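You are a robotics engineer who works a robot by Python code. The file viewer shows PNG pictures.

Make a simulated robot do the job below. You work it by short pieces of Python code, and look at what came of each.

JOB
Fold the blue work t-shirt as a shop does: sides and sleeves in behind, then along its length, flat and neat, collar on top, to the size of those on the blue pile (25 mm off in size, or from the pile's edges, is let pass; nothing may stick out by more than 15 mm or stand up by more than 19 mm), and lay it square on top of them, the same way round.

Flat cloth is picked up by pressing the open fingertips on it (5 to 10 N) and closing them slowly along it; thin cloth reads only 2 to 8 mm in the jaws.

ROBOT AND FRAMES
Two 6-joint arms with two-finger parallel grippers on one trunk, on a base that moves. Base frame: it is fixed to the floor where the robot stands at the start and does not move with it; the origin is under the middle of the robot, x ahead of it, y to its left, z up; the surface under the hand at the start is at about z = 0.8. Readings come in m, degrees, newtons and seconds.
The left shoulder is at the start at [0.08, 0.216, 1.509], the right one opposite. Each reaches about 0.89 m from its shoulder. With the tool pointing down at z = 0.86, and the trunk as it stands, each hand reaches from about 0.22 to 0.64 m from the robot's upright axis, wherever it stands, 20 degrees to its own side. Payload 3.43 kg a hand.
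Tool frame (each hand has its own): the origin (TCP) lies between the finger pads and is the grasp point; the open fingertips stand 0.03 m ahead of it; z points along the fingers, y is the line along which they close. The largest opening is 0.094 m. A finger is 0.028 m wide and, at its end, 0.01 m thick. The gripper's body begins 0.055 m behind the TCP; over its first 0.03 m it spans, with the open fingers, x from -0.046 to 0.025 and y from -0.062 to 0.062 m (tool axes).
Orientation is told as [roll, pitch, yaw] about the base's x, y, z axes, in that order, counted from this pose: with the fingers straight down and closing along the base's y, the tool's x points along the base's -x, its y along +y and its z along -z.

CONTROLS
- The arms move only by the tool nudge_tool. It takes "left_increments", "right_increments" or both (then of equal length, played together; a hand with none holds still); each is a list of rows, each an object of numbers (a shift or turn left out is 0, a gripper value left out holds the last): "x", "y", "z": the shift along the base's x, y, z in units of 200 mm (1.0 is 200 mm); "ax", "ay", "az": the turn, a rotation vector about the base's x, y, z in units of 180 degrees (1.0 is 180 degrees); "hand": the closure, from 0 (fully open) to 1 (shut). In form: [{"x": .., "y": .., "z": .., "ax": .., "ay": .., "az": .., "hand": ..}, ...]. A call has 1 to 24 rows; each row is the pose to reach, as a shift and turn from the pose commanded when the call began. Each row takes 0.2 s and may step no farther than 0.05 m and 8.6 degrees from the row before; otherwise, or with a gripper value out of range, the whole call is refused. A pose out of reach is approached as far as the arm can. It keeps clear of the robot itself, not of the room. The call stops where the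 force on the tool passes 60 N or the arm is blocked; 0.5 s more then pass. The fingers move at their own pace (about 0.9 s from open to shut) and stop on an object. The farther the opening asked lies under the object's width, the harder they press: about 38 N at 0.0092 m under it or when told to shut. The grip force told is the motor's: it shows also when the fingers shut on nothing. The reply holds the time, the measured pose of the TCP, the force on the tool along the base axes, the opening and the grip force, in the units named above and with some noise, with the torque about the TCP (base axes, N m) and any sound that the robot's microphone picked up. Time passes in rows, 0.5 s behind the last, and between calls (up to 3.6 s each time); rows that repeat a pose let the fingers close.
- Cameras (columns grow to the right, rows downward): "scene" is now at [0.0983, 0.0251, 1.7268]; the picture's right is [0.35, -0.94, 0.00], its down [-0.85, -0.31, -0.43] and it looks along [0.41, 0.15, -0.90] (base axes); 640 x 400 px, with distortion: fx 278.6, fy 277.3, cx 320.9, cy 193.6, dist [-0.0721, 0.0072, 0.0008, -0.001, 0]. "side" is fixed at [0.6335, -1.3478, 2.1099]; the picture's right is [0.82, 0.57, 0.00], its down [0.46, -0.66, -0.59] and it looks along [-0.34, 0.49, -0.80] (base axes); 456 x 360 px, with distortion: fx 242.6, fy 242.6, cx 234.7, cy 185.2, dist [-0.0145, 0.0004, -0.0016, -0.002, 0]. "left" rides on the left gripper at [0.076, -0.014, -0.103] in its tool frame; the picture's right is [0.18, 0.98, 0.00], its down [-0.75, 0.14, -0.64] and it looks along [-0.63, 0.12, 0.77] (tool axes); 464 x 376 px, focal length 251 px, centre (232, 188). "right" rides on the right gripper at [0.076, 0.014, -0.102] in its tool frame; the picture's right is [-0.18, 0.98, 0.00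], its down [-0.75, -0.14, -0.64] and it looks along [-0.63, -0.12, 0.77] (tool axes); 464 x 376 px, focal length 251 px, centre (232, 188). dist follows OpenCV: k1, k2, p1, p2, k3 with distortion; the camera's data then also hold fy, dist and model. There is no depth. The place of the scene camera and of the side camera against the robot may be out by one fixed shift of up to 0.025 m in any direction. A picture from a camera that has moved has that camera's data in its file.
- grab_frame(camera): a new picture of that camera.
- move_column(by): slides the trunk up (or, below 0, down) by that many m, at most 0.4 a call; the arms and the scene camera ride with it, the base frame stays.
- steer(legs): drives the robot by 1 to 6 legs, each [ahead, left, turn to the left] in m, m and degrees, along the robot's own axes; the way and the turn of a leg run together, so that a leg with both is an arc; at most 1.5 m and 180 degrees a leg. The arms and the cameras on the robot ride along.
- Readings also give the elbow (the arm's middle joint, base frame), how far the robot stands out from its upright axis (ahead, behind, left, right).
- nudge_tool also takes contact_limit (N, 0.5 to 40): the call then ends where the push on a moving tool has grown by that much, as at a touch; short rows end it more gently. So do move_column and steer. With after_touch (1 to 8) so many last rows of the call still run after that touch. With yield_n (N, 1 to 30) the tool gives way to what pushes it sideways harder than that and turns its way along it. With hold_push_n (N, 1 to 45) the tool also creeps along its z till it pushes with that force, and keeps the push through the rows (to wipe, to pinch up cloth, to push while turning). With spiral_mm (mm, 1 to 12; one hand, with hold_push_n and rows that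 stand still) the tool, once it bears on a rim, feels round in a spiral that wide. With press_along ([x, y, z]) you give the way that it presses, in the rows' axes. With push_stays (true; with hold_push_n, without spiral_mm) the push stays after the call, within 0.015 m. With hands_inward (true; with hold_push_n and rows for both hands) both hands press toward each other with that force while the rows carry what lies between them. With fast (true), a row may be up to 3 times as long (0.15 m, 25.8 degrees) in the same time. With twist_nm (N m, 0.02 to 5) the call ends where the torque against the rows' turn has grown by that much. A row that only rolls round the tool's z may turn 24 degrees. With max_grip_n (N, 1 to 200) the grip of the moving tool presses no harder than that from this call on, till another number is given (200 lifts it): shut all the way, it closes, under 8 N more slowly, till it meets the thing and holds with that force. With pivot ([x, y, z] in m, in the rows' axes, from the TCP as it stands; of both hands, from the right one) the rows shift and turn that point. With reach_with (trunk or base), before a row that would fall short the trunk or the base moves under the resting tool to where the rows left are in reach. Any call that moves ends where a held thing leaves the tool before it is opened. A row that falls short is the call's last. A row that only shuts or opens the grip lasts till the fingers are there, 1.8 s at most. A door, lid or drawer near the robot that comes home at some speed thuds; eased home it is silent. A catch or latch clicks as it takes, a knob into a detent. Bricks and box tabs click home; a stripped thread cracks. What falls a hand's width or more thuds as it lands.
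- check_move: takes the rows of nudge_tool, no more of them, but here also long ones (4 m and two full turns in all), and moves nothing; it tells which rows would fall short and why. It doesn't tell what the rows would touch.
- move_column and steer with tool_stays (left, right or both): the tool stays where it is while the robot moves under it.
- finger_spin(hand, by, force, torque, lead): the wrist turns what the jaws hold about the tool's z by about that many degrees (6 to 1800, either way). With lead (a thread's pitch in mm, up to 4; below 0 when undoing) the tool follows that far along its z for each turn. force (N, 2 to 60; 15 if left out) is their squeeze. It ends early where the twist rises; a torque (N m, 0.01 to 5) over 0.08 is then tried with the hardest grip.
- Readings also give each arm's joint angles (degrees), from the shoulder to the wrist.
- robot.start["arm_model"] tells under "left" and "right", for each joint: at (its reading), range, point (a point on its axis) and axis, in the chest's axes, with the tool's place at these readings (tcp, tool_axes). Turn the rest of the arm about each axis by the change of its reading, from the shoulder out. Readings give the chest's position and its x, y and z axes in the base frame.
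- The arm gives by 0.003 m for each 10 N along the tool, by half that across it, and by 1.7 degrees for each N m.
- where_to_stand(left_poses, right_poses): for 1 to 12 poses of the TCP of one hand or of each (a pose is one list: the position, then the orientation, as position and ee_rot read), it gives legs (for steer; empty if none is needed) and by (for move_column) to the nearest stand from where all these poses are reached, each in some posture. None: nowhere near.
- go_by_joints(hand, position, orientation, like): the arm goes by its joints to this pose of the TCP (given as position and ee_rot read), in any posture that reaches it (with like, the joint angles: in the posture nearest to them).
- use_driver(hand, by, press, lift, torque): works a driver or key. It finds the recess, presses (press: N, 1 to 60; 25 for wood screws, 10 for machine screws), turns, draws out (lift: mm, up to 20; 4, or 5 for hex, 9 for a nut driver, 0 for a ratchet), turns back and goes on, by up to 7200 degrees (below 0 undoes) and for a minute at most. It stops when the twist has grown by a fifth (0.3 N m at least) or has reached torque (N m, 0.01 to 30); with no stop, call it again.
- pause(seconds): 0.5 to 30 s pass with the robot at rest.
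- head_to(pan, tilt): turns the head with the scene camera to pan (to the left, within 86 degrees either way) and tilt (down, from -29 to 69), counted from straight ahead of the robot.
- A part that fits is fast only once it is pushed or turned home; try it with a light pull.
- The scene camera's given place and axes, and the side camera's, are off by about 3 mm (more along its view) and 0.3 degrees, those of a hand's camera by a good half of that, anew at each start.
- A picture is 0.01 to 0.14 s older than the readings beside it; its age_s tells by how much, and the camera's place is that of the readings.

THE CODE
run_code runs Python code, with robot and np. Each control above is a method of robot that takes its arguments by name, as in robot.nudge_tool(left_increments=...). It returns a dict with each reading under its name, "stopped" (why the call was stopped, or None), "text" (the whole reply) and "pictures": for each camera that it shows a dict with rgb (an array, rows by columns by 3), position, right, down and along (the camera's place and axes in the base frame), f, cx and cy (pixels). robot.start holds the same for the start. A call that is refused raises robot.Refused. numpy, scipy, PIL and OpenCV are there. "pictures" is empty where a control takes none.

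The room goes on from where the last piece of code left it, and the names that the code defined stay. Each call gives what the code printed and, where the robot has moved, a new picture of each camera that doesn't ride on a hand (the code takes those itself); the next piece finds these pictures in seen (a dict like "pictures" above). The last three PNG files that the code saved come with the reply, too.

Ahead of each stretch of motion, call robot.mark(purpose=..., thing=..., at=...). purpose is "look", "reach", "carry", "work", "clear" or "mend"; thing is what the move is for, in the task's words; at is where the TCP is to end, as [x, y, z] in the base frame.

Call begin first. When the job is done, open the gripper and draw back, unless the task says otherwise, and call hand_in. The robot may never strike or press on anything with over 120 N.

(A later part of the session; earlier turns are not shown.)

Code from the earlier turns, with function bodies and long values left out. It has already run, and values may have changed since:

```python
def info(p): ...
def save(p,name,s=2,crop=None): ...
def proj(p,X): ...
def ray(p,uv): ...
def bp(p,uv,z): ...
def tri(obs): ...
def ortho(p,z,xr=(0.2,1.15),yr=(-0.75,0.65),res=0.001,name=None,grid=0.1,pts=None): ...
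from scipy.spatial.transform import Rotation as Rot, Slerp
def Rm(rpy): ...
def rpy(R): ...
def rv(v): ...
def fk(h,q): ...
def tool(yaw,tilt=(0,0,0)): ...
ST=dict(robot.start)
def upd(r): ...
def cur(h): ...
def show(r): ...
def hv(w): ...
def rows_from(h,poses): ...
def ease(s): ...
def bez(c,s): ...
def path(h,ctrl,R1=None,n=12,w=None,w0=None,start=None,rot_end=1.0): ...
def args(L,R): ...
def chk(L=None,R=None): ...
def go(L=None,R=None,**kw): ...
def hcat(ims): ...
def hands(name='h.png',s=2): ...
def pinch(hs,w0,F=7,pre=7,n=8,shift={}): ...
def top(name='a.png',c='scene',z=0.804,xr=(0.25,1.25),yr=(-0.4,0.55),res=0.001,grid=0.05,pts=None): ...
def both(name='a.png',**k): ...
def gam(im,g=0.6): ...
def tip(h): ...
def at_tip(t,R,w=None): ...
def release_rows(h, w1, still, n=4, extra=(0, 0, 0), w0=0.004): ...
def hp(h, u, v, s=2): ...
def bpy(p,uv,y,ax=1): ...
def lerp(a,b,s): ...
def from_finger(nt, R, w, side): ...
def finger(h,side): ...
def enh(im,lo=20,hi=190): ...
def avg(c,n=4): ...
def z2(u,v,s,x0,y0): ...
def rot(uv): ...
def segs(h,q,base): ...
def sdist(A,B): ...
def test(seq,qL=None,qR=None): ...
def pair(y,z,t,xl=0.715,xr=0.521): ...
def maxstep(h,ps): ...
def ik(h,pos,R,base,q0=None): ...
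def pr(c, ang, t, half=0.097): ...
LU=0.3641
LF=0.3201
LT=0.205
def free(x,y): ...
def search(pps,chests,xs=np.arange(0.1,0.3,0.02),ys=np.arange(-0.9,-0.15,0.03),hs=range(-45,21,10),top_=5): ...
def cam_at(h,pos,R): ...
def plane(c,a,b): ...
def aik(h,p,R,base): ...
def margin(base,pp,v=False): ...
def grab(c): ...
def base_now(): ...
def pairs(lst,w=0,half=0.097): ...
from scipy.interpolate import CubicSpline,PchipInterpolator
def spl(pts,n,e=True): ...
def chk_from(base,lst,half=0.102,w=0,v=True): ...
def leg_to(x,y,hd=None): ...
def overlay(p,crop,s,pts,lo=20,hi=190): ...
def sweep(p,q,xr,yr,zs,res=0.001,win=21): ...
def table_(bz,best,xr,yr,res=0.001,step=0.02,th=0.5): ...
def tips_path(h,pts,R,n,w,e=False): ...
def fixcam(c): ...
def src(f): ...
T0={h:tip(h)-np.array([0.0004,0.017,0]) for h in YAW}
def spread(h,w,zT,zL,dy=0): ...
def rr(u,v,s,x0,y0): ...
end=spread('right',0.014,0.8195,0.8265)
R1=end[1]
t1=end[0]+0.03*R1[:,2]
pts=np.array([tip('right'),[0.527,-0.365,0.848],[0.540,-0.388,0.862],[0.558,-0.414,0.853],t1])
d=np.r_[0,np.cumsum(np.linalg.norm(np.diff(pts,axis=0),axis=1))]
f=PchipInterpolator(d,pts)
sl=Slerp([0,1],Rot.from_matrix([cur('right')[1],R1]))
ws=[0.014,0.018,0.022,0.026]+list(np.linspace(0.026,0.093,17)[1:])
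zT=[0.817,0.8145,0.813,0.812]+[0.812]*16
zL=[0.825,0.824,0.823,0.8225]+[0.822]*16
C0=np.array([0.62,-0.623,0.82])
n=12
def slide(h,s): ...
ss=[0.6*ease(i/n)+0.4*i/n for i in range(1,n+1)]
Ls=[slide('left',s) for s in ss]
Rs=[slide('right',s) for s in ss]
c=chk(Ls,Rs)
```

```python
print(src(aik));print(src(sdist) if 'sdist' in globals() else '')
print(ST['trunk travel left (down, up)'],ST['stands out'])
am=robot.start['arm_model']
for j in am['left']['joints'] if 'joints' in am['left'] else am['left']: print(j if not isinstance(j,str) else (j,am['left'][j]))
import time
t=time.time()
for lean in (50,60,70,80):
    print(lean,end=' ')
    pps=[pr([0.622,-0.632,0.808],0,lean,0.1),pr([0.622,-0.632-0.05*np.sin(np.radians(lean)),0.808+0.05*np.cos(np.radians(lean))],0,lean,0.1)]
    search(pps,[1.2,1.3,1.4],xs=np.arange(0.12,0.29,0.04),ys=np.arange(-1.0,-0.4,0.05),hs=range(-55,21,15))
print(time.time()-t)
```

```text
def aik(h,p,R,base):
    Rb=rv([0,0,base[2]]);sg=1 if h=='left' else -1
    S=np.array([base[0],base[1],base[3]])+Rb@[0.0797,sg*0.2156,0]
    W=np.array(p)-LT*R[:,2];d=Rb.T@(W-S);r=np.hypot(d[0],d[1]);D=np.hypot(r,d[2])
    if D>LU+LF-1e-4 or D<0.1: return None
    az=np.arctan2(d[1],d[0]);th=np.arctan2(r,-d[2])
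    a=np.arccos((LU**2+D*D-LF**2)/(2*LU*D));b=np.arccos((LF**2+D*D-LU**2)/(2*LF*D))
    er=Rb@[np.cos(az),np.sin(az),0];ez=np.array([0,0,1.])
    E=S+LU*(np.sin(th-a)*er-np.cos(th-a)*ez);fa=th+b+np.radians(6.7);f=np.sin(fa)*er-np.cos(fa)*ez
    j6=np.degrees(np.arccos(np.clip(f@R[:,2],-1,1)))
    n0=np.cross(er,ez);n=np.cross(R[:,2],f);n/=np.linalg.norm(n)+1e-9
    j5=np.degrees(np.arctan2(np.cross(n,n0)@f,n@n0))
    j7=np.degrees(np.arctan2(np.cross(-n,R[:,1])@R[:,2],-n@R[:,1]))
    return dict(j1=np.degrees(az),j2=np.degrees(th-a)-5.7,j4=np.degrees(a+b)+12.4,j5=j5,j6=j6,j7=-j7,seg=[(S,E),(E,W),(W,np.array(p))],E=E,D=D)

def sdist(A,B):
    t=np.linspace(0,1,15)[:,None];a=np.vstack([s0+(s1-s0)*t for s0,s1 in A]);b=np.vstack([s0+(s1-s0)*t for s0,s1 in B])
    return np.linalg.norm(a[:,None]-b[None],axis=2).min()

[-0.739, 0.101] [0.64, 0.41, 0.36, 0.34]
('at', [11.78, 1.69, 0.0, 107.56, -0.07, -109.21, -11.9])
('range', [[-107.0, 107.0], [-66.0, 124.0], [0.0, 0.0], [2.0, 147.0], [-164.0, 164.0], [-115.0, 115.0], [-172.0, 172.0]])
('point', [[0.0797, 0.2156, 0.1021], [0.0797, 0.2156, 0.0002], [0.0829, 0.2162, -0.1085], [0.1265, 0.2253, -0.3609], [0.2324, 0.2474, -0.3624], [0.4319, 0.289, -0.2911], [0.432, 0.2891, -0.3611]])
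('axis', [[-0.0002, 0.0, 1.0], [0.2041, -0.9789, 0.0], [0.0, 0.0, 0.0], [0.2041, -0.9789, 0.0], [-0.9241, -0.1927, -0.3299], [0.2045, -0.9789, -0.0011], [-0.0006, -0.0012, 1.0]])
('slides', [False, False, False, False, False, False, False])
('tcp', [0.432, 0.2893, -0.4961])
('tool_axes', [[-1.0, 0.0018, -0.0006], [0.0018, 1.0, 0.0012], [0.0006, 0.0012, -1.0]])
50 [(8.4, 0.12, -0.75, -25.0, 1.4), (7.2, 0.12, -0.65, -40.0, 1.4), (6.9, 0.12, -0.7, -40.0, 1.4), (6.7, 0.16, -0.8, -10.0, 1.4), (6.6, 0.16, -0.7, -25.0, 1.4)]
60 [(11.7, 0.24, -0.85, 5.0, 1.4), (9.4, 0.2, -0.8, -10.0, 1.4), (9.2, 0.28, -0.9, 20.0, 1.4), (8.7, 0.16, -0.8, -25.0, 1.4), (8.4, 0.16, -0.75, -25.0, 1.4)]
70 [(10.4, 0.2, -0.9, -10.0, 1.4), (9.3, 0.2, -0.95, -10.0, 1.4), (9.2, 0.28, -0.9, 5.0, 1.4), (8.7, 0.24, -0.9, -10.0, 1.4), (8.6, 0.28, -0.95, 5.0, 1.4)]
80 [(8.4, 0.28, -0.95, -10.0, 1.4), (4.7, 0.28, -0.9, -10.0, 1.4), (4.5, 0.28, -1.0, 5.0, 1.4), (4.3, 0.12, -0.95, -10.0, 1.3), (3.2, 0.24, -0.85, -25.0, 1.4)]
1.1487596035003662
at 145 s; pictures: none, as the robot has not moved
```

```python
def laypps(l1,l2,l3): return [pr([1.125,-0.483,1.15],90,l1,0.1),pr([0.98,-0.483,1.0],90,l2,0.1),pr([0.825,-0.483,0.85],90,l3,0.1),pr([0.76,-0.483,0.865],90,l3,0.1)]
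for ls in [(-80,-70,-65),(-70,-65,-60),(-60,-60,-60),(-85,-75,-70)]:
    print(ls)
    search(laypps(*ls),[1.2,1.25,1.3,1.35,1.4],xs=np.arange(0.22,0.291,0.01),ys=np.arange(-0.5,-0.2,0.02),hs=range(-25,6,5),top_=4)
    search(laypps(*ls),[1.2,1.25,1.3,1.35,1.4],xs=np.arange(0.34,0.62,0.04),ys=np.arange(-1.01,-0.92,0.04),hs=range(0,61,10),top_=4)
```

```text
(-80, -70, -65)
[(26.8, 0.28, -0.22, -5.0, 1.3), (26.3, 0.28, -0.24, -5.0, 1.3), (25.9, 0.27, -0.24, -5.0, 1.3), (25.4, 0.28, -0.26, 0.0, 1.3)]
[(7.7, 0.34, -0.93, 20.0, 1.25), (7.3, 0.38, -0.93, 30.0, 1.25), (5.9, 0.42, -0.93, 40.0, 1.25), (5.1, 0.34, -0.93, 30.0, 1.25)]
(-70, -65, -60)
[(31.9, 0.28, -0.22, -15.0, 1.3), (31.2, 0.27, -0.22, -15.0, 1.3), (31.0, 0.27, -0.24, -15.0, 1.3), (30.9, 0.27, -0.22, -10.0, 1.3)]
[(10.7, 0.34, -0.93, 20.0, 1.25), (10.3, 0.38, -0.93, 30.0, 1.25), (8.9, 0.42, -0.93, 40.0, 1.25), (7.2, 0.34, -0.93, 20.0, 1.3)]
(-60, -60, -60)
[(31.0, 0.28, -0.22, -15.0, 1.3), (30.7, 0.28, -0.24, -15.0, 1.3), (29.8, 0.27, -0.26, -15.0, 1.3), (29.8, 0.26, -0.26, -10.0, 1.3)]
[(10.3, 0.38, -0.93, 30.0, 1.25), (8.9, 0.42, -0.93, 40.0, 1.25), (6.8, 0.38, -0.93, 30.0, 1.3), (5.9, 0.38, -0.93, 30.0, 1.35)]
(-85, -75, -70)
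[(21.7, 0.28, -0.24, 0.0, 1.3), (20.6, 0.28, -0.22, -5.0, 1.3), (20.2, 0.28, -0.24, -5.0, 1.3), (19.2, 0.28, -0.26, 0.0, 1.3)]
[(5.4, 0.34, -0.93, 30.0, 1.25), (5.0, 0.34, -0.93, 20.0, 1.25), (4.6, 0.38, -0.93, 30.0, 1.25), (3.3, 0.42, -0.93, 40.0, 1.25)]
at 145 s; pictures: none, as the robot has not moved
```

```python
print(LU,LF,LT)
def PP(l): return [pr(e[:3],e[3],e[4],0.1) for e in l]
clampP=[[0.622,-0.67,0.84,0,55],[0.622,-0.628,0.812,0,55],[0.622,-0.62,0.86,0,35],[0.622,-0.60,0.90,0,5]]
print('B1');r1=search(PP(clampP),[1.34,1.38,1.41,1.44],xs=np.arange(0.10,0.2,0.015),ys=np.arange(-0.85,-0.45,0.025),hs=range(-55,-5,5),top_=8)
for ymin in (-0.55,-0.6,-0.65,-0.7):
    print(ymin,[tuple(map(float,a)) for a in r1 if a[2]>=ymin-1e-6][:3])
liftP=[[0.622,-0.60,0.90,0,5],[0.622,-0.57,1.0,0,-20],[0.622,-0.53,1.10,0,-45],[0.622,-0.51,1.18,0,-60],[0.70,-0.5,1.19,30,-65],[0.85,-0.49,1.19,60,-68],[1.0,-0.483,1.18,90,-70]]
layP=[[1.125,-0.483,1.15,90,-70],[0.98,-0.483,1.0,90,-68],[0.825,-0.483,0.85,90,-65],[0.76,-0.483,0.865,90,-65]]
print('B2');r2=search(PP(liftP+layP),[1.34,1.38,1.41,1.44],xs=np.arange(0.20,0.271,0.01),ys=np.arange(-0.45,-0.15,0.025),hs=range(-45,1,5),top_=10)
```

```text
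0.3641 0.3201 0.205
B1
[(-7.3, 0.15, -0.5, -55.0, 1.38), (-9.0, 0.15, -0.52, -45.0, 1.34), (-9.1, 0.15, -0.52, -50.0, 1.38), (-9.4, 0.15, -0.5, -50.0, 1.34), (-9.5, 0.15, -0.55, -40.0, 1.34), (-9.6, 0.15, -0.47, -55.0, 1.34), (-9.9, 0.13, -0.5, -55.0, 1.34), (-10.0, 0.15, -0.5, -55.0, 1.34)]
-0.55 [(-7.3, 0.15, -0.5, -55.0, 1.38), (-9.0, 0.15, -0.52, -45.0, 1.34), (-9.1, 0.15, -0.52, -50.0, 1.38)]
-0.6 [(-7.3, 0.15, -0.5, -55.0, 1.38), (-9.0, 0.15, -0.52, -45.0, 1.34), (-9.1, 0.15, -0.52, -50.0, 1.38)]
-0.65 [(-7.3, 0.15, -0.5, -55.0, 1.38), (-9.0, 0.15, -0.52, -45.0, 1.34), (-9.1, 0.15, -0.52, -50.0, 1.38)]
-0.7 [(-7.3, 0.15, -0.5, -55.0, 1.38), (-9.0, 0.15, -0.52, -45.0, 1.34), (-9.1, 0.15, -0.52, -50.0, 1.38)]
B2
[(-20.3, 0.27, -0.22, -25.0, 1.38), (-21.6, 0.26, -0.27, -20.0, 1.44), (-21.7, 0.27, -0.2, -25.0, 1.34), (-22.0, 0.27, -0.25, -20.0, 1.41), (-22.3, 0.27, -0.27, -20.0, 1.44), (-22.7, 0.27, -0.25, -25.0, 1.38), (-22.8, 0.25, -0.25, -20.0, 1.38), (-23.2, 0.27, -0.27, -25.0, 1.41), (-23.3, 0.27, -0.22, -25.0, 1.34), (-23.3, 0.26, -0.25, -20.0, 1.38)]
at 145 s; pictures: none, as the robot has not moved
```

```python
def det(base,l):
    print('base',base)
    for e in l:
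        print(e,end=' ');m=margin(base,pr(e[:3],e[3],e[4],0.1),True);print('   ->',round(m,1))
det((0.145,-0.72,-30,1.42),clampP)
det((0.145,-0.6,-40,1.40),clampP)
det((0.26,-0.27,-20,1.41),liftP+layP)
```

```text
base (0.145, -0.72, -30, 1.42)
[0.622, -0.67, 0.84, 0, 55] [{'j1': -6, 'j2': 29, 'j4': 40, 'j5': -43, 'j6': 104, 'j7': -141}, {'j1': 41, 'j2': 14, 'j4': 65, 'j5': -57, 'j6': 74, 'j7': 3}] 0.138
   -> 10.8
[0.622, -0.628, 0.812, 0, 55] [{'j1': -2, 'j2': 27, 'j4': 38, 'j5': -45, 'j6': 99, 'j7': -141}, {'j1': 47, 'j2': 18, 'j4': 53, 'j5': -59, 'j6': 66, 'j7': 7}] 0.138
   -> 13.0
[0.622, -0.62, 0.86, 0, 35] [{'j1': 6, 'j2': 14, 'j4': 79, 'j5': -33, 'j6': 106, 'j7': -161}, {'j1': 55, 'j2': 17, 'j4': 74, 'j5': -32, 'j6': 77, 'j7': -21}] 0.077
   -> -11.3
[0.622, -0.6, 0.9, 0, 5] [{'j1': 23, 'j2': 9, 'j4': 100, 'j5': -5, 'j6': 109, 'j7': -175}, {'j1': 68, 'j2': 29, 'j4': 70, 'j5': -4, 'j6': 96, 'j7': -39}] 0.02
   -> -40.1
base (0.145, -0.6, -40, 1.4)
[0.622, -0.67, 0.84, 0, 55] [{'j1': -5, 'j2': 41, 'j4': 22, 'j5': -37, 'j6': 105, 'j7': -131}, {'j1': 34, 'j2': 19, 'j4': 61, 'j5': -55, 'j6': 89, 'j7': 12}] 0.16
   -> -3.1
[0.622, -0.628, 0.812, 0, 55] [{'j1': -2, 'j2': 35, 'j4': 28, 'j5': -39, 'j6': 103, 'j7': -133}, {'j1': 39, 'j2': 20, 'j4': 53, 'j5': -56, 'j6': 81, 'j7': 14}] 0.156
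   -> 2.9
[0.622, -0.62, 0.86, 0, 35] [{'j1': 5, 'j2': 17, 'j4': 77, 'j5': -31, 'j6': 113, 'j7': -152}, {'j1': 48, 'j2': 17, 'j4': 78, 'j5': -35, 'j6': 89, 'j7': -9}] 0.104
   -> 1.8
[0.622, -0.6, 0.9, 0, 5] [{'j1': 20, 'j2': 9, 'j4': 103, 'j5': -5, 'j6': 114, 'j7': -162}, {'j1': 63, 'j2': 24, 'j4': 82, 'j5': -5, 'j6': 104, 'j7': -25}] 0.063
   -> -18.6
base (0.26, -0.27, -20, 1.41)
[0.622, -0.6, 0.9, 0, 5] [{'j1': -39, 'j2': 50, 'j4': 35, 'j5': -3, 'j6': 89, 'j7': -121}, {'j1': -5, 'j2': -9, 'j4': 122, 'j5': -5, 'j6': 115, 'j7': 23}] 0.173
   -> 0.4
[0.622, -0.57, 1.0, 0, -20] [{'j1': -32, 'j2': 28, 'j4': 89, 'j5': 13, 'j6': 101, 'j7': -124}, {'j1': 22, 'j2': -7, 'j4': 137, 'j5': 26, 'j6': 128, 'j7': 14}] 0.162
   -> -12.7
[0.622, -0.53, 1.1, 0, -45] [{'j1': -21, 'j2': 19, 'j4': 113, 'j5': 33, 'j6': 98, 'j7': -124}, {'j1': 48, 'j2': 3, 'j4': 136, 'j5': 71, 'j6': 138, 'j7': 29}] 0.158
   -> -23.5
[0.622, -0.51, 1.18, 0, -60] [{'j1': -14, 'j2': 18, 'j4': 122, 'j5': 46, 'j6': 94, 'j7': -122}, {'j1': 57, 'j2': 12, 'j4': 133, 'j5': 100, 'j6': 135, 'j7': 48}] 0.16
   -> -20.0
[0.7, -0.5, 1.19, 30, -65] [{'j1': -12, 'j2': 10, 'j4': 133, 'j5': 25, 'j6': 81, 'j7': -107}, {'j1': 49, 'j2': 5, 'j4': 140, 'j5': 74, 'j6': 109, 'j7': 52}] 0.189
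   -> 5.6
[0.85, -0.49, 1.19, 60, -68] [{'j1': -13, 'j2': 14, 'j4': 124, 'j5': -3, 'j6': 70, 'j7': -88}, {'j1': 25, 'j2': 12, 'j4': 126, 'j5': 33, 'j6': 77, 'j7': 67}] 0.2
   -> 20.8
[1.0, -0.483, 1.18, 90, -70] [{'j1': -18, 'j2': 26, 'j4': 100, 'j5': -39, 'j6': 67, 'j7': -58}, {'j1': 11, 'j2': 34, 'j4': 87, 'j5': -11, 'j6': 52, 'j7': 100}] 0.198
   -> 36.5
[1.125, -0.483, 1.15, 90, -70] [{'j1': -10, 'j2': 40, 'j4': 70, 'j5': -38, 'j6': 50, 'j7': -52}, {'j1': 13, 'j2': 59, 'j4': 33, 'j5': -18, 'j6': 24, 'j7': 109}] 0.198
   -> 8.4
[0.98, -0.483, 1.0, 90, -68] [{'j1': -19, 'j2': 16, 'j4': 83, 'j5': -50, 'j6': 50, 'j7': -35}, {'j1': 11, 'j2': 25, 'j4': 70, 'j5': -19, 'j6': 28, 'j7': 110}] 0.198
   -> 13.4
[0.825, -0.483, 0.85, 90, -65] [{'j1': -35, 'j2': 2, 'j4': 77, 'j5': -67, 'j6': 53, 'j7': -4}, {'j1': 7, 'j2': 3, 'j4': 75, 'j5': -42, 'j6': 18, 'j7': 136}] 0.195
   -> 3.3
[0.76, -0.483, 0.865, 90, -65] [{'j1': -44, 'j2': -4, 'j4': 86, 'j5': -66, 'j6': 63, 'j7': -3}, {'j1': 4, 'j2': -8, 'j4': 89, 'j5': -41, 'j6': 23, 'j7': 135}] 0.193
   -> 7.9
at 145 s; pictures: none, as the robot has not moved
```

```python
import itertools
def best_rel(z,lean,chest,als=range(20,111,10),top_=1):
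    res=[]
    for al in als:
        b=(-99,)
        for dx in np.arange(0.35,0.8,0.04):
            for dy in np.arange(-0.2,0.5,0.05):
                m=margin((0,0,0,chest),pr([dx,dy,z],al,lean,0.1))
                if m>b[0]: b=(round(m),round(float(dx),2),round(float(dy),2))
        res.append((al,b))
    return res
t=time.time()
for z in (1.16,1.08):
    for lean in (60,40,20,0,-20,-40):
        print(z,lean,best_rel(z,lean,1.505))
print(time.time()-t)
```

```text
1.16 60 [(20, (-8, 0.51, 0.15)), (30, (-8, 0.51, 0.25)), (40, (-3, 0.51, 0.35)), (50, (-8, 0.47, 0.4)), (60, (-16, 0.47, 0.35)), (70, (-24, 0.35, 0.4)), (80, (-34, 0.35, 0.35)), (90, (-24, 0.51, -0.0)), (100, (-37, 0.47, -0.2)), (110, (-32, 0.47, -0.2))]
1.16 40 [(20, (-3, 0.55, 0.1)), (30, (-5, 0.55, 0.15)), (40, (-3, 0.55, 0.3)), (50, (-1, 0.55, 0.35)), (60, (-6, 0.55, 0.3)), (70, (-14, 0.55, 0.25)), (80, (-23, 0.55, 0.15)), (90, (-25, 0.55, -0.0)), (100, (-23, 0.55, -0.15)), (110, (-17, 0.55, -0.2))]
1.16 20 [(20, (-7, 0.59, 0.15)), (30, (-3, 0.59, 0.2)), (40, (-1, 0.59, 0.25)), (50, (0, 0.59, 0.3)), (60, (-3, 0.59, 0.3)), (70, (0, 0.63, 0.2)), (80, (-7, 0.63, 0.1)), (90, (-9, 0.63, -0.0)), (100, (-7, 0.63, -0.15)), (110, (0, 0.63, -0.2))]
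1.16 0 [(20, (-10, 0.63, 0.1)), (30, (-5, 0.63, 0.2)), (40, (3, 0.67, 0.2)), (50, (8, 0.67, 0.25)), (60, (12, 0.67, 0.25)), (70, (7, 0.71, 0.15)), (80, (11, 0.71, 0.1)), (90, (9, 0.71, -0.0)), (100, (11, 0.71, -0.1)), (110, (7, 0.71, -0.1))]
1.16 -20 [(20, (-8, 0.67, 0.05)), (30, (-3, 0.67, 0.1)), (40, (7, 0.71, 0.15)), (50, (15, 0.71, 0.2)), (60, (17, 0.71, 0.2)), (70, (23, 0.75, 0.15)), (80, (23, 0.75, 0.15)), (90, (23, 0.79, -0.0)), (100, (23, 0.75, -0.15)), (110, (23, 0.75, -0.15))]
1.16 -40 [(20, (-1, 0.67, -0.15)), (30, (7, 0.67, -0.2)), (40, (14, 0.71, -0.15)), (50, (21, 0.71, -0.2)), (60, (27, 0.75, 0.15)), (70, (35, 0.79, 0.1)), (80, (39, 0.79, 0.05)), (90, (42, 0.79, -0.0)), (100, (39, 0.79, -0.05)), (110, (35, 0.79, -0.1))]
1.08 60 [(20, (0, 0.51, 0.25)), (30, (-3, 0.47, 0.3)), (40, (2, 0.47, 0.4)), (50, (-3, 0.43, 0.4)), (60, (-11, 0.39, 0.4)), (70, (-22, 0.35, 0.35)), (80, (-18, 0.47, 0.1)), (90, (-21, 0.47, -0.0)), (100, (-18, 0.47, -0.1)), (110, (-27, 0.43, -0.2))]
1.08 40 [(20, (2, 0.55, 0.2)), (30, (2, 0.55, 0.3)), (40, (0, 0.51, 0.3)), (50, (2, 0.51, 0.35)), (60, (-5, 0.51, 0.3)), (70, (-11, 0.51, 0.25)), (80, (-7, 0.55, 0.1)), (90, (-8, 0.55, -0.0)), (100, (-7, 0.55, -0.1)), (110, (-14, 0.51, -0.2))]
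1.08 20 [(20, (0, 0.59, 0.15)), (30, (5, 0.59, 0.2)), (40, (10, 0.59, 0.25)), (50, (10, 0.59, 0.25)), (60, (7, 0.59, 0.25)), (70, (0, 0.59, 0.2)), (80, (2, 0.63, 0.1)), (90, (5, 0.63, -0.0)), (100, (2, 0.63, -0.1)), (110, (0, 0.59, -0.2))]
1.08 0 [(20, (-3, 0.63, 0.1)), (30, (2, 0.63, 0.15)), (40, (8, 0.63, 0.2)), (50, (14, 0.63, 0.25)), (60, (14, 0.63, 0.25)), (70, (15, 0.67, 0.15)), (80, (13, 0.67, 0.1)), (90, (12, 0.71, -0.0)), (100, (13, 0.67, -0.15)), (110, (15, 0.67, -0.15))]
1.08 -20 [(20, (-2, 0.63, -0.1)), (30, (5, 0.67, 0.05)), (40, (10, 0.67, 0.1)), (50, (15, 0.67, 0.15)), (60, (24, 0.71, 0.15)), (70, (27, 0.71, 0.15)), (80, (28, 0.71, 0.15)), (90, (31, 0.75, -0.0)), (100, (28, 0.71, -0.15)), (110, (27, 0.71, -0.15))]
1.08 -40 [(20, (6, 0.59, -0.2)), (30, (15, 0.63, -0.2)), (40, (22, 0.63, -0.2)), (50, (29, 0.67, -0.2)), (60, (35, 0.67, -0.2)), (70, (40, 0.75, 0.05)), (80, (45, 0.75, 0.05)), (90, (49, 0.75, -0.0)), (100, (45, 0.75, -0.05)), (110, (40, 0.75, -0.05))]
6.510056018829346
at 145 s; pictures: none, as the robot has not moved
```

```python
def Rz_(a):
    c,s=np.cos(a),np.sin(a);o=np.zeros_like(a);l=np.ones_like(a)
    return np.stack([np.stack([c,-s,o],-1),np.stack([s,c,o],-1),np.stack([o,o,l],-1)],-2)
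def vpose(h,c,ang,lean,phi,half=0.1):
    a=np.radians(ang);t=np.radians(lean);f=np.radians(phi)
    u=np.stack([np.cos(a),np.sin(a),0*a],-1);v=np.stack([-np.sin(a),np.cos(a),0*a],-1);k=np.array([0,0,1.])
    z0=v*np.sin(t)[...,None]-k*np.cos(t)[...,None];n=v*np.cos(t)[...,None]+k*np.sin(t)[...,None]
    z=z0*np.cos(f)[...,None]+u*np.sin(f)[...,None]
    y=-n if h=='left' else n
    tp=c+u*half*(1 if h=='left' else -1)
    return tp-0.03*z,y,z
def vaik(h,p,y,z,b):
    sg=1 if h=='left' else -1;hd=np.radians(b[...,2]);c,s=np.cos(hd),np.sin(hd)
    S=np.stack([b[...,0]+0.0797*c-sg*0.2156*s,b[...,1]+0.0797*s+sg*0.2156*c,b[...,3]],-1)
    W=p-LT*z;d=W-S;r=np.hypot(d[...,0],d[...,1]);D=np.hypot(r,d[...,2]);Dc=np.clip(D,0.1,LU+LF-1e-4)
    azw=np.arctan2(d[...,1],d[...,0]);th=np.arctan2(r,-d[...,2])
    a=np.arccos((LU**2+Dc*Dc-LF**2)/(2*LU*Dc));bb=np.arccos((LF**2+Dc*Dc-LU**2)/(2*LF*Dc))
    er=np.stack([np.cos(azw),np.sin(azw),0*azw],-1);ez=np.array([0,0,1.])
    E=S+LU*(np.sin(th-a)[...,None]*er-np.cos(th-a)[...,None]*ez);fa=th+bb+np.radians(6.7);f=np.sin(fa)[...,None]*er-np.cos(fa)[...,None]*ez
    dot=lambda A,B:(A*B).sum(-1)
    j6=np.degrees(np.arccos(np.clip(dot(f,z),-1,1)))
    n0=np.cross(er,ez);n=np.cross(z,f);n/=np.linalg.norm(n,axis=-1,keepdims=True)+1e-9
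    j5=np.degrees(np.arctan2(dot(np.cross(n,n0),f),dot(n,n0)))
    j7=-np.degrees(np.arctan2(dot(np.cross(-n,y),z),-dot(n,y)))
    if h=='left': j7=np.where(j7>60,j7-360,j7)
    j1=(np.degrees(azw-hd)+180)%360-180;j2=np.degrees(th-a)-5.7;j4=np.degrees(a+bb)+12.4
    onT=(E[...,0]>0.38)&(E[...,1]>-0.68)
    m=np.stack([107-abs(j1),j2+66,147-j4,(LU+LF-0.003-D)*1000,115-j6,j6-12,172-abs(j7),164-abs(j5),np.where(onT,(E[...,2]-0.87)*500,99)],-1)
    t=np.linspace(0,1,8)[:,None]
    seg=np.concatenate([A[...,None,:]+(B-A)[...,None,:]*t for A,B in((S,E),(E,W),(W,p))],-2)
    return m,seg
def vmargin(b,q,pl,pr_,half=0.1,full=False):
    o=np.ones_like(q[...,0])
    mL,sL=vaik('left',*vpose('left',q[...,:3],q[...,3],q[...,4],pl*o,half),b)
    mR,sR=vaik('right',*vpose('right',q[...,:3],q[...,3],q[...,4],pr_*o,half),b)
    g=np.sqrt(((sL[...,:,None,:]-sR[...,None,:,:])**2).sum(-1).min((-1,-2)))
    M=np.concatenate([mL,mR,((g-0.10)*500)[...,None]],-1)
    return M if full else M.min(-1)
q=np.array(clampP,float);b=np.tile([0.145,-0.72,-30,1.42],(len(q),1))
print(vmargin(b,q,0,0))
# check against pr()
p_,y_,z_=vpose('left',q[1,:3],np.array(20.),np.array(40.),np.array(0.));a=pr(q[1,:3],20,40,0.1)[0];print(p_-a[0],y_-a[1][:,1],z_-a[1][:,2])
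def de(fun,lo,hi,NP=80,it=150,seed=0):
    rng=np.random.default_rng(seed);lo=np.array(lo,float);hi=np.array(hi,float);X=lo+(hi-lo)*rng.random((NP,len(lo)));F=fun(X)
    for k in range(it):
        i=rng.integers(0,NP,(2,NP));pb=np.argsort(-F)[rng.integers(0,max(2,NP//6),NP)];f=rng.uniform(0.4,0.9,(NP,1))
        V=X+f*(X[pb]-X)+f*(X[i[0]]-X[i[1]]);U=np.where(rng.random(X.shape)<0.9,V,X);U=np.clip(U,lo,hi);G=fun(U);m=G>=F;X[m]=U[m];F[m]=G[m]
    j=np.argmax(F);return X[j],F[j]
def vfree(x,y):
    dx=np.maximum(np.maximum(0.467-x,x-0.51),0);dy=np.maximum(np.maximum(-0.60-y,y+0.56),0)
    d2=np.hypot(np.maximum(0.436-x,0),np.maximum(-0.626-y,0))
    return np.minimum((np.hypot(dx,dy)-0.32),d2-0.175)*2000+15
names='bx by hd c1 c2 pl pr t1 ya la yb lb yc lc x1 y1 z1 l1 x2 y2 z2 l2 Bx By Bh c3 m1 m2'.split()
lo=[-0.05,-1.05,-60,1.15,1.3,-10,-10,48,-0.66,-60,-0.66,-70,-0.68,-80,0.5,-1.0,1.16,-80,0.5,-1.0,1.16,-85,0.15,-1.05,-35,1.2,-85,-72]
hi=[0.45,-0.3,40,1.5,1.505,45,60,75,-0.57,80,-0.52,80,-0.48,85,0.95,-0.3,1.22,80,1.0,-0.3,1.22,60,0.55,-0.15,50,1.5,-45,-58]
def build(X,same):
    v={k:X[:,i] for i,k in enumerate(names)};o=np.ones(len(X));S=lambda *a:np.stack([x*o for x in a],-1)
    b1=S(v['bx'],v['by'],v['hd'],v['c1']);b2=S(v['bx'],v['by'],v['hd'],v['c2'])
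    b3=S(v['bx'],v['by'],v['hd'],v['c3']) if same else S(v['Bx'],v['By'],v['Bh'],v['c3'])
    t=np.radians(v['t1'])
    W=[(b1,S(0.622,-0.628-0.05*np.sin(t),0.812+0.05*np.cos(t),0,v['t1'])),(b1,S(0.622,-0.628,0.812,0,v['t1'])),
       (b1*0.3+b2*0.7,S(0.622,v['ya'],0.93,0,v['la'])),(b2,S(0.622,v['yb'],1.05,0,v['lb'])),(b2,S(0.622,v['yc'],1.16,0,v['lc'])),
       (b2,S(v['x1'],v['y1'],v['z1'],25,v['l1'])),(b2,S(v['x2'],v['y2'],v['z2'],55,v['l2']))]
    W2=[(b3,S(1.125,-0.483,1.15,90,v['m1'])),(b3,S(0.825,-0.483,0.85,90,v['m2'])),(b3,S(0.77,-0.483,0.865,90,v['m2']))]
    B=[];Q=[]
    for L_ in([W+W2] if same else [W,W2]):
        for (a,p),(c,q) in zip(L_[:-1],L_[1:]):
            for s in(0,0.33,0.67): B.append(a+(c-a)*s);Q.append(p+(q-p)*s)
        B.append(L_[-1][0]);Q.append(L_[-1][1])
    return v,np.stack(B,1),np.stack(Q,1),b3
def mk(same,wphi):
    def fun(X):
        v,B,Q,b3=build(X,same);m=vmargin(B,Q,v['pl'][:,None],v['pr'][:,None]).min(1)
        m=np.minimum(m,np.minimum(vfree(v['bx'],v['by']),vfree(b3[:,0],b3[:,1])))
        if not same: m=np.minimum(m,(-v['l2']-10))
        return np.minimum(m,15)-wphi*(abs(v['pl'])+abs(v['pr']))-0.002*(np.diff(Q[...,4],axis=1)**2).sum(1)**0.5
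    return fun
t=time.time()
for same in(True,False):
    x,f=de(mk(same,0.05),lo,hi,NP=80,it=220);print(same,round(f,1),{k:round(float(a),2) for k,a in zip(names,x)},time.time()-t)
```

```text
[ 10.79351606  13.9224259  -11.27693864 -34.80624494]
[1.11022302e-16 0.00000000e+00 0.00000000e+00] [-1.11022302e-16  0.00000000e+00  0.00000000e+00] [0. 0. 0.]
True -2.7 {'bx': 0.15, 'by': -0.6, 'hd': 3.75, 'c1': 1.23, 'c2': 1.5, 'pl': 13.96, 'pr': 28.71, 't1': 48.05, 'ya': -0.58, 'la': 12.52, 'yb': -0.63, 'lb': -3.27, 'yc': -0.63, 'lc': 5.3, 'x1': 0.86, 'y1': -0.71, 'z1': 1.16, 'l1': -40.48, 'x2': 0.75, 'y2': -0.47, 'z2': 1.16, 'l2': -65.14, 'Bx': 0.47, 'By': -0.34, 'Bh': 34.42, 'c3': 1.2, 'm1': -84.85, 'm2': -68.7} 10.58342456817627
False 12.8 {'bx': 0.15, 'by': -0.45, 'hd': -59.91, 'c1': 1.43, 'c2': 1.5, 'pl': 18.8, 'pr': 24.2, 't1': 48.01, 'ya': -0.64, 'la': 6.58, 'yb': -0.66, 'lb': -10.68, 'yc': -0.68, 'lc': -39.45, 'x1': 0.75, 'y1': -0.97, 'z1': 1.17, 'l1': -73.23, 'x2': 0.5, 'y2': -0.79, 'z2': 1.22, 'l2': -83.14, 'Bx': 0.48, 'By': -0.93, 'Bh': 47.68, 'c3': 1.29, 'm1': -83.81, 'm2': -71.97} 20.824646949768066
at 145 s; pictures: none, as the robot has not moved
```

```python
def mk2(wphi,cap=10):
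    def fun(X):
        v,B,Q,b3=build(X,False);m=vmargin(B,Q,v['pl'][:,None],v['pr'][:,None]).min(1)
        m=np.minimum(m,np.minimum(vfree(v['bx'],v['by']),vfree(b3[:,0],b3[:,1])))
        m=np.minimum(m,(-v['l2']-10))
        Ql=Q[:,:19];L_=np.linalg.norm(np.diff(Ql[...,:3],axis=1),axis=-1).sum(1)
        return np.minimum(m,cap)-wphi*(abs(v['pl'])+abs(v['pr']))-0.01*(np.diff(Ql[...,4],axis=1)**2).sum(1)**0.5-2*L_+0.08*v['t1']-2*np.hypot(v['bx']-v['Bx'],v['by']-v['By'])-0.01*abs(v['hd']-v['Bh'])
    return fun
lo2=list(lo);hi2=list(hi);I={k:i for i,k in enumerate(names)}
lo2[I['hd']]=-80;lo2[I['By']]=-0.4;hi2[I['Bx']]=0.265;hi2[I['Bh']]=5;lo2[I['t1']]=42;hi2[I['by']]=-0.2
t=time.time()
for wphi,sd in((0.3,0),(0.05,1),(0.12,2)):
    x,f=de(mk2(wphi),lo2,hi2,NP=70,it=330,seed=sd);v,B,Q,b3=build(x[None],False)
    print(wphi,round(f,1),round(vmargin(B,Q,v['pl'][:,None],v['pr'][:,None]).min(),1),{k:round(float(a),2) for k,a in zip(names,x)},round(time.time()-t))
```

```text
0.3 8.1 7.2 {'bx': 0.2, 'by': -0.38, 'hd': -62.54, 'c1': 1.42, 'c2': 1.5, 'pl': 0.09, 'pr': 2.27, 't1': 42.0, 'ya': -0.65, 'la': -13.29, 'yb': -0.66, 'lb': -36.51, 'yc': -0.68, 'lc': -60.1, 'x1': 0.62, 'y1': -0.67, 'z1': 1.16, 'l1': -73.61, 'x2': 0.62, 'y2': -0.67, 'z2': 1.16, 'l2': -76.31, 'Bx': 0.2, 'By': -0.39, 'Bh': -13.33, 'c3': 1.24, 'm1': -76.74, 'm2': -70.75} 13
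0.05 10.9 10.0 {'bx': 0.18, 'by': -0.41, 'hd': -62.03, 'c1': 1.43, 'c2': 1.5, 'pl': 8.26, 'pr': 9.88, 't1': 44.84, 'ya': -0.66, 'la': 7.85, 'yb': -0.66, 'lb': -26.75, 'yc': -0.68, 'lc': -54.91, 'x1': 0.63, 'y1': -0.68, 'z1': 1.17, 'l1': -73.1, 'x2': 0.63, 'y2': -0.69, 'z2': 1.18, 'l2': -84.86, 'Bx': 0.19, 'By': -0.4, 'Bh': -9.88, 'c3': 1.22, 'm1': -83.28, 'm2': -65.19} 25
0.12 9.9 10.0 {'bx': 0.2, 'by': -0.39, 'hd': -62.45, 'c1': 1.43, 'c2': 1.5, 'pl': 6.49, 'pr': 7.34, 't1': 42.0, 'ya': -0.64, 'la': 4.94, 'yb': -0.66, 'lb': -33.41, 'yc': -0.68, 'lc': -57.39, 'x1': 0.66, 'y1': -0.72, 'z1': 1.16, 'l1': -66.9, 'x2': 0.67, 'y2': -0.72, 'z2': 1.16, 'l2': -67.04, 'Bx': 0.22, 'By': -0.36, 'Bh': -15.82, 'c3': 1.29, 'm1': -78.54, 'm2': -71.91} 37
at 145 s; pictures: none, as the robot has not moved
```

```python
t=time.time()
for t1,ph in((50,12),(55,15),(55,25),(60,25)):
    l3=list(lo2);h3=list(hi2);l3[I['t1']]=t1;h3[I['t1']]=t1+0.01;h3[I['pl']]=ph;h3[I['pr']]=ph
    x,f=de(mk2(0.04,8),l3,h3,NP=70,it=300,seed=3);v,B,Q,b3=build(x[None],False)
    print(t1,round(f,1),round(vmargin(B,Q,v['pl'][:,None],v['pr'][:,None]).min(),1),{k:round(float(a),2) for k,a in zip(names,x)},round(time.time()-t))
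```

```text
50 9.4 8.0 {'bx': 0.13, 'by': -0.44, 'hd': -60.01, 'c1': 1.39, 'c2': 1.5, 'pl': 9.38, 'pr': 12.0, 't1': 50.01, 'ya': -0.65, 'la': 19.13, 'yb': -0.66, 'lb': -10.95, 'yc': -0.68, 'lc': -43.16, 'x1': 0.62, 'y1': -0.68, 'z1': 1.16, 'l1': -60.04, 'x2': 0.62, 'y2': -0.68, 'z2': 1.16, 'l2': -72.01, 'Bx': 0.19, 'By': -0.4, 'Bh': -12.44, 'c3': 1.22, 'm1': -84.79, 'm2': -65.6} 11
55 9.4 8.0 {'bx': 0.13, 'by': -0.45, 'hd': -59.45, 'c1': 1.38, 'c2': 1.5, 'pl': 14.99, 'pr': 14.67, 't1': 55.01, 'ya': -0.65, 'la': 26.45, 'yb': -0.66, 'lb': -1.28, 'yc': -0.68, 'lc': -39.43, 'x1': 0.62, 'y1': -0.68, 'z1': 1.16, 'l1': -61.15, 'x2': 0.62, 'y2': -0.68, 'z2': 1.16, 'l2': -71.32, 'Bx': 0.26, 'By': -0.32, 'Bh': -25.79, 'c3': 1.25, 'm1': -81.67, 'm2': -63.67} 22
55 9.2 8.0 {'bx': 0.12, 'by': -0.48, 'hd': -51.34, 'c1': 1.36, 'c2': 1.5, 'pl': 16.33, 'pr': 17.3, 't1': 55.01, 'ya': -0.64, 'la': 22.35, 'yb': -0.66, 'lb': -2.73, 'yc': -0.68, 'lc': -43.55, 'x1': 0.62, 'y1': -0.68, 'z1': 1.16, 'l1': -37.45, 'x2': 0.62, 'y2': -0.68, 'z2': 1.16, 'l2': -32.23, 'Bx': 0.25, 'By': -0.33, 'Bh': -22.15, 'c3': 1.26, 'm1': -82.1, 'm2': -71.09} 33
60 9.3 8.0 {'bx': 0.13, 'by': -0.5, 'hd': -48.83, 'c1': 1.36, 'c2': 1.5, 'pl': 20.01, 'pr': 22.96, 't1': 60.0, 'ya': -0.64, 'la': 26.43, 'yb': -0.66, 'lb': -2.14, 'yc': -0.68, 'lc': -38.51, 'x1': 0.62, 'y1': -0.68, 'z1': 1.16, 'l1': -56.77, 'x2': 0.63, 'y2': -0.68, 'z2': 1.16, 'l2': -67.5, 'Bx': 0.19, 'By': -0.4, 'Bh': -8.49, 'c3': 1.22, 'm1': -84.26, 'm2': -67.92} 44
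at 145 s; pictures: none, as the robot has not moved
```

```python
nm2='bx by hd c1 c2 pl pr t1 ya la yb lb yc lc yd ld Bx By Bh c3 m1 m2'.split();J={k:i for i,k in enumerate(nm2)}
LO=dict(bx=0.0,by=-0.7,hd=-80,c1=1.2,c2=1.2,pl=0,pr=0,t1=50,ya=-0.65,la=-60,yb=-0.66,lb=-70,yc=-0.68,lc=-80,yd=-0.70,ld=-85,Bx=0.12,By=-0.5,Bh=-35,c3=1.2,m1=-85,m2=-72)
HI=dict(bx=0.25,by=-0.25,hd=-30,c1=1.5,c2=1.505,pl=20,pr=20,t1=50.01,ya=-0.58,la=60,yb=-0.55,lb=60,yc=-0.52,lc=40,yd=-0.5,ld=0,Bx=0.26,By=-0.15,Bh=5,c3=1.5,m1=-45,m2=-60)
def build2(X,mode):
    v={k:X[:,i] for i,k in enumerate(nm2)};o=np.ones(len(X));S=lambda *a:np.stack([x*o for x in a],-1)
    if mode>=1: v['c2']=v['c1']
    if mode==2: v['c3']=v['c1']
    b1=S(v['bx'],v['by'],v['hd'],v['c1']);b2=S(v['bx'],v['by'],v['hd'],v['c2']);b3=S(v['Bx'],v['By'],v['Bh'],v['c3']);b32=S(v['Bx'],v['By'],v['Bh'],v['c2'])
    t=np.radians(v['t1'])
    W=[(b1,S(0.622,-0.66,0.835,0,v['t1'])),(b1,S(0.622,-0.612,0.80,0,v['t1'])),(b1,S(0.622,-0.628,0.812,0,v['t1'])),
       (b1*0.3+b2*0.7,S(0.622,v['ya'],0.93,0,v['la'])),(b2,S(0.622,v['yb'],1.02,0,v['lb'])),(b2,S(0.622,v['yc'],1.11,0,v['lc'])),(b2,S(0.622,v['yd'],1.19,0,v['ld']))]
    dh=np.radians(v['Bh']-v['hd']);dx=0.622-v['bx'];dy=v['yd']-v['by']
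    e=S(v['Bx']+dx*np.cos(dh)-dy*np.sin(dh),v['By']+dx*np.sin(dh)+dy*np.cos(dh),1.19,v['Bh']-v['hd'],v['ld'])
    W2=[(b3,e),(b3,S(1.125,-0.483,1.16,90,v['m1'])),(b3,S(0.825,-0.483,0.85,90,v['m2'])),(b3,S(0.77,-0.483,0.865,90,v['m2']))]
    B=[];Q=[]
    for L_ in[W,W2]:
        for (a,p),(c,q) in zip(L_[:-1],L_[1:]):
            for s in(0,0.33,0.67): B.append(a+(c-a)*s);Q.append(p+(q-p)*s)
        B.append(L_[-1][0]);Q.append(L_[-1][1])
    return v,np.stack(B,1),np.stack(Q,1),b3
def mk3(mode,wphi=0.04,cap=8):
    def fun(X):
        v,B,Q,b3=build2(X,mode);m=vmargin(B,Q,v['pl'][:,None],v['pr'][:,None]).min(1)
        m=np.minimum(m,np.minimum(vfree(v['bx'],v['by']),vfree(b3[:,0],b3[:,1]))-7)
        return np.minimum(m,cap)-wphi*(abs(v['pl'])+abs(v['pr']))-0.01*(np.diff(Q[:,:19,4],axis=1)**2).sum(1)**0.5-2*np.hypot(v['bx']-v['Bx'],v['by']-v['By'])-3*(abs(v['c2']-v['c1'])+abs(v['c3']-v['c2']))+3*(v['yd']+v['yc']+v['yb'])
    return fun
t=time.time();SOL={}
for mode,t1 in((2,50),(2,55),(1,55),(0,55)):
    LO['t1']=t1;HI['t1']=t1+0.01
    x,f=de(mk3(mode),[LO[k] for k in nm2],[HI[k] for k in nm2],NP=60,it=300,seed=4);v,B,Q,b3=build2(x[None],mode);SOL[mode,t1]=(v,B,Q)
    print(mode,t1,round(f,1),round(vmargin(B,Q,v['pl'][:,None],v['pr'][:,None]).min(),1),{k:round(float(a[0]),3) for k,a in v.items()},round(time.time()-t))
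```

```text
2 50 0.2 8.0 {'bx': 0.146, 'by': -0.385, 'hd': -63.351, 'c1': 1.371, 'c2': 1.371, 'pl': 17.571, 'pr': 16.878, 't1': 50.007, 'ya': -0.65, 'la': -24.153, 'yb': -0.605, 'lb': -33.892, 'yc': -0.658, 'lc': -49.398, 'yd': -0.676, 'ld': -56.448, 'Bx': 0.207, 'By': -0.373, 'Bh': -8.433, 'c3': 1.371, 'm1': -76.093, 'm2': -71.013} 10
2 55 -0.1 8.0 {'bx': 0.14, 'by': -0.409, 'hd': -63.311, 'c1': 1.369, 'c2': 1.369, 'pl': 18.81, 'pr': 19.968, 't1': 55.002, 'ya': -0.65, 'la': -26.848, 'yb': -0.617, 'lb': -29.209, 'yc': -0.668, 'lc': -45.469, 'yd': -0.692, 'ld': -54.244, 'Bx': 0.214, 'By': -0.364, 'Bh': -8.64, 'c3': 1.369, 'm1': -76.166, 'm2': -68.867} 20
1 55 -0.2 8.0 {'bx': 0.142, 'by': -0.417, 'hd': -62.502, 'c1': 1.375, 'c2': 1.375, 'pl': 18.5, 'pr': 19.242, 't1': 55.001, 'ya': -0.65, 'la': -21.855, 'yb': -0.629, 'lb': -30.371, 'yc': -0.675, 'lc': -45.998, 'yd': -0.7, 'ld': -55.677, 'Bx': 0.215, 'By': -0.362, 'Bh': -8.834, 'c3': 1.375, 'm1': -78.89, 'm2': -69.26} 30
0 55 -0.1 8.0 {'bx': 0.163, 'by': -0.417, 'hd': -63.957, 'c1': 1.393, 'c2': 1.449, 'pl': 17.789, 'pr': 19.898, 't1': 55.006, 'ya': -0.608, 'la': -1.082, 'yb': -0.612, 'lb': -8.782, 'yc': -0.633, 'lc': -32.732, 'yd': -0.7, 'ld': -49.763, 'Bx': 0.253, 'By': -0.32, 'Bh': -10.555, 'c3': 1.45, 'm1': -71.567, 'm2': -60.392} 40
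at 145 s; pictures: none, as the robot has not moved
```

```python
t=time.time()
for t1,ph in((55,20),(52,18)):
    L4=dict(LO);H4=dict(HI);L4['t1']=t1;H4['t1']=t1+0.01;L4['c1']=1.4075;H4['c1']=1.4076;L4['pl']=L4['pr']=ph;H4['pl']=H4['pr']=ph+0.01
    x,f=de(mk3(2,0,12),[L4[k] for k in nm2],[H4[k] for k in nm2],NP=60,it=300,seed=5);v,B,Q,b3=build2(x[None],2);SOL['c',t1]=(v,B,Q)
    print(t1,round(f,1),round(vmargin(B,Q,v['pl'][:,None],v['pr'][:,None]).min(),1),{k:round(float(a[0]),3) for k,a in v.items()},round(time.time()-t))
MN=['j1','j2','j4','reach','j6','j6s','j7','j5','elb']
def rep(B,Q,ph,half=0.102):
    M=vmargin(B,Q,ph,ph,half,full=True);N=['L'+a for a in MN]+['R'+a for a in MN]+['gap']
    for q,m in zip(Q,M):
        k=np.argsort(m)[:3];print(np.round(q,3).tolist(),[(N[i],round(m[i])) for i in k])
v,B,Q=SOL['c',55];rep(B[0],Q[0],20)
```

```text
55 -0.3 6.3 {'bx': 0.15, 'by': -0.445, 'hd': -60.688, 'c1': 1.407, 'c2': 1.407, 'pl': 20.006, 'pr': 20.01, 't1': 55.0, 'ya': -0.639, 'la': 16.212, 'yb': -0.64, 'lb': -13.798, 'yc': -0.68, 'lc': -41.762, 'yd': -0.7, 'ld': -51.467, 'Bx': 0.23, 'By': -0.346, 'Bh': -10.061, 'c3': 1.407, 'm1': -73.374, 'm2': -61.64} 10
52 0.8 7.3 {'bx': 0.155, 'by': -0.429, 'hd': -61.423, 'c1': 1.408, 'c2': 1.408, 'pl': 18.01, 'pr': 18.01, 't1': 52.0, 'ya': -0.64, 'la': 10.163, 'yb': -0.631, 'lb': -20.786, 'yc': -0.68, 'lc': -45.407, 'yd': -0.7, 'ld': -54.056, 'Bx': 0.224, 'By': -0.353, 'Bh': -9.396, 'c3': 1.408, 'm1': -73.174, 'm2': -62.103} 20
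[0.622, -0.66, 0.835, 0.0, 55.0] [('Lreach', 6), ('Lj6', 13), ('Rreach', 18)]
[0.622, -0.644, 0.823, 0.0, 55.0] [('Lreach', 8), ('Lj6', 14), ('Rreach', 15)]
[0.622, -0.628, 0.812, 0.0, 55.0] [('Lreach', 9), ('Rreach', 11), ('Lj6', 15)]
[0.622, -0.612, 0.8, 0.0, 55.0] [('Rreach', 8), ('Lreach', 10), ('Lj6', 17)]
[0.622, -0.617, 0.804, 0.0, 55.0] [('Rreach', 9), ('Lreach', 10), ('Lj6', 16)]
[0.622, -0.623, 0.808, 0.0, 55.0] [('Lreach', 10), ('Rreach', 10), ('Lj6', 16)]
[0.622, -0.628, 0.812, 0.0, 55.0] [('Lreach', 10), ('Rreach', 12), ('Lj6', 15)]
[0.622, -0.632, 0.851, 0.0, 42.2] [('Lj6', 10), ('gap', 20), ('Lj7', 34)]
[0.622, -0.635, 0.891, 0.0, 29.012] [('Lj6', 8), ('gap', 13), ('Rj6', 29)]
[0.622, -0.639, 0.93, 0.0, 16.212] [('Lj6', 7), ('gap', 10), ('Rj6', 23)]
[0.622, -0.639, 0.96, 0.0, 6.309] [('Lj6', 6), ('gap', 8), ('Rj6', 18)]
[0.622, -0.639, 0.99, 0.0, -3.895] [('Lj6', 6), ('gap', 8), ('Rj6', 13)]
[0.622, -0.64, 1.02, 0.0, -13.798] [('Lj6', 7), ('gap', 8), ('Rj6', 10)]
[0.622, -0.653, 1.05, 0.0, -23.026] [('Rj6', 7), ('Lj6', 8), ('gap', 10)]
[0.622, -0.667, 1.08, 0.0, -32.534] [('Rj6', 7), ('Lj6', 10), ('Lj4', 12)]
[0.622, -0.68, 1.11, 0.0, -41.762] [('Rj6', 7), ('gap', 10), ('Lj4', 10)]
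[0.622, -0.687, 1.136, 0.0, -44.964] [('Rj6', 7), ('gap', 7), ('Lj4', 9)]
[0.622, -0.693, 1.164, 0.0, -48.264] [('Rj6', 6), ('gap', 6), ('Lj4', 8)]
[0.622, -0.7, 1.19, 0.0, -51.467] [('gap', 6), ('Rj6', 6), ('Lj4', 7)]
[0.726, -0.143, 1.19, 50.627, -51.467] [('gap', 6), ('Rj6', 6), ('Lj4', 7)]
[0.858, -0.255, 1.18, 63.62, -58.696] [('Lj4', 20), ('Rj6', 31), ('Rj4', 32)]
[0.993, -0.371, 1.17, 77.007, -66.145] [('Rj6s', 45), ('gap', 46), ('Lj4', 49)]
[1.125, -0.483, 1.16, 90.0, -73.374] [('Rreach', 6), ('Lreach', 7), ('Rj6s', 21)]
[1.026, -0.483, 1.058, 90.0, -69.502] [('Rj6s', 28), ('Rj7', 38), ('gap', 46)]
[0.924, -0.483, 0.952, 90.0, -65.512] [('Rj6s', 29), ('Rj7', 33), ('gap', 46)]
[0.825, -0.483, 0.85, 90.0, -61.64] [('Rj7', 20), ('Rj6s', 26), ('gap', 46)]
[0.807, -0.483, 0.855, 90.0, -61.64] [('Rj7', 22), ('Rj6s', 28), ('gap', 46)]
[0.788, -0.483, 0.86, 90.0, -61.64] [('Rj7', 23), ('Rj6s', 29), ('Lj6', 43)]
[0.77, -0.483, 0.865, 90.0, -61.64] [('Rj7', 23), ('Rj6s', 30), ('Lj6', 41)]
at 145 s; pictures: none, as the robot has not moved
```

```python
_vm=vmargin
def vmargin2(b,q,pl,pr_,half=0.102,full=False):
    M=_vm(b,q,pl,pr_,half,True).copy();M[...,3]*=0.6;M[...,12]*=0.6
    return M if full else M.min(-1)
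vmargin=vmargin2
t=time.time()
for t1,ph in((55,20),(52,18)):
    L4=dict(LO);H4=dict(HI);L4['t1']=t1;H4['t1']=t1+0.01;L4['pl']=L4['pr']=ph;H4['pl']=H4['pr']=ph+0.01;H4['m2']=-64
    x,f=de(mk3(2,0,14),[L4[k] for k in nm2],[H4[k] for k in nm2],NP=70,it=400,seed=6);v,B,Q,b3=build2(x[None],2);SOL['d',t1]=(v,B,Q)
    print(t1,round(f,1),round(vmargin(B,Q,v['pl'][:,None],v['pr'][:,None]).min(),1),{k:round(float(a[0]),3) for k,a in v.items()},round(time.time()-t))
v,B,Q=SOL['d',55];rep(B[0],Q[0],20)
```

```text
55 1.4 8.1 {'bx': 0.133, 'by': -0.421, 'hd': -62.311, 'c1': 1.366, 'c2': 1.366, 'pl': 20.01, 'pr': 20.01, 't1': 55.0, 'ya': -0.65, 'la': -16.966, 'yb': -0.632, 'lb': -28.199, 'yc': -0.68, 'lc': -46.999, 'yd': -0.7, 'ld': -54.568, 'Bx': 0.224, 'By': -0.351, 'Bh': -9.653, 'c3': 1.366, 'm1': -75.384, 'm2': -64.015} 15
52 1.8 8.5 {'bx': 0.146, 'by': -0.413, 'hd': -62.738, 'c1': 1.378, 'c2': 1.378, 'pl': 18.003, 'pr': 18.01, 't1': 52.0, 'ya': -0.65, 'la': -20.396, 'yb': -0.628, 'lb': -33.774, 'yc': -0.68, 'lc': -47.93, 'yd': -0.7, 'ld': -56.644, 'Bx': 0.222, 'By': -0.353, 'Bh': -9.222, 'c3': 1.378, 'm1': -75.679, 'm2': -70.064} 31
[0.622, -0.66, 0.835, 0.0, 55.0] [('Lreach', 8), ('Lj6', 8), ('Rreach', 12)]
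[0.622, -0.644, 0.823, 0.0, 55.0] [('Lj6', 9), ('Lreach', 10), ('Rreach', 11)]
[0.622, -0.628, 0.812, 0.0, 55.0] [('Rreach', 10), ('Lj6', 10), ('Lreach', 12)]
[0.622, -0.612, 0.8, 0.0, 55.0] [('Rreach', 8), ('Lj6', 11), ('Lreach', 13)]
[0.622, -0.617, 0.804, 0.0, 55.0] [('Rreach', 9), ('Lj6', 11), ('Lreach', 13)]
[0.622, -0.623, 0.808, 0.0, 55.0] [('Rreach', 9), ('Lj6', 10), ('Lreach', 12)]
[0.622, -0.628, 0.812, 0.0, 55.0] [('Rreach', 10), ('Lj6', 10), ('Lreach', 12)]
[0.622, -0.635, 0.851, 0.0, 31.251] [('Lj6', 8), ('gap', 14), ('Rj6', 29)]
[0.622, -0.643, 0.891, 0.0, 6.782] [('gap', 11), ('Lj6', 12), ('Rj6', 24)]
[0.622, -0.65, 0.93, 0.0, -16.966] [('gap', 9), ('Lj6', 19), ('Rj6', 20)]
[0.622, -0.644, 0.96, 0.0, -20.673] [('gap', 9), ('Lj6', 16), ('Rj6', 16)]
[0.622, -0.638, 0.99, 0.0, -24.492] [('gap', 8), ('Rj6', 12), ('Lj6', 13)]
[0.622, -0.632, 1.02, 0.0, -28.199] [('gap', 9), ('Rj6', 9), ('Lj6', 10)]
[0.622, -0.648, 1.05, 0.0, -34.403] [('Rj6', 8), ('Lj6', 10), ('gap', 12)]
[0.622, -0.664, 1.08, 0.0, -40.795] [('Rj6', 8), ('gap', 9), ('Lj6', 11)]
[0.622, -0.68, 1.11, 0.0, -46.999] [('gap', 8), ('Rj6', 9), ('Lj4', 11)]
[0.622, -0.687, 1.136, 0.0, -49.497] [('gap', 8), ('Rj6', 8), ('Lj4', 10)]
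[0.622, -0.693, 1.164, 0.0, -52.07] [('Rj6', 8), ('gap', 9), ('Lj4', 9)]
[0.622, -0.7, 1.19, 0.0, -54.568] [('Rj6', 8), ('gap', 8), ('Lj4', 9)]
[0.743, -0.132, 1.19, 52.658, -54.568] [('Rj6', 8), ('gap', 8), ('Lj4', 9)]
[0.869, -0.248, 1.18, 64.981, -61.437] [('Lj4', 20), ('Rj6', 30), ('Lj6', 31)]
[0.999, -0.367, 1.17, 77.677, -68.515] [('gap', 46), ('Rj6s', 47), ('Lj4', 48)]
[1.125, -0.483, 1.16, 90.0, -75.384] [('Rreach', 8), ('Lreach', 8), ('Rj6s', 23)]
[1.026, -0.483, 1.058, 90.0, -71.633] [('Rj6s', 31), ('Lreach', 39), ('Rj7', 42)]
[0.924, -0.483, 0.952, 90.0, -67.767] [('Rj6s', 31), ('Rj7', 38), ('gap', 46)]
[0.825, -0.483, 0.85, 90.0, -64.015] [('Rj7', 26), ('Rj6s', 28), ('gap', 46)]
[0.807, -0.483, 0.855, 90.0, -64.015] [('Rj7', 27), ('Rj6s', 29), ('Lj6', 44)]
[0.788, -0.483, 0.86, 90.0, -64.015] [('Rj7', 28), ('Rj6s', 31), ('Lj6', 42)]
[0.77, -0.483, 0.865, 90.0, -64.015] [('Rj7', 28), ('Rj6s', 32), ('Lj6', 39)]
at 145 s; pictures: none, as the robot has not moved
```

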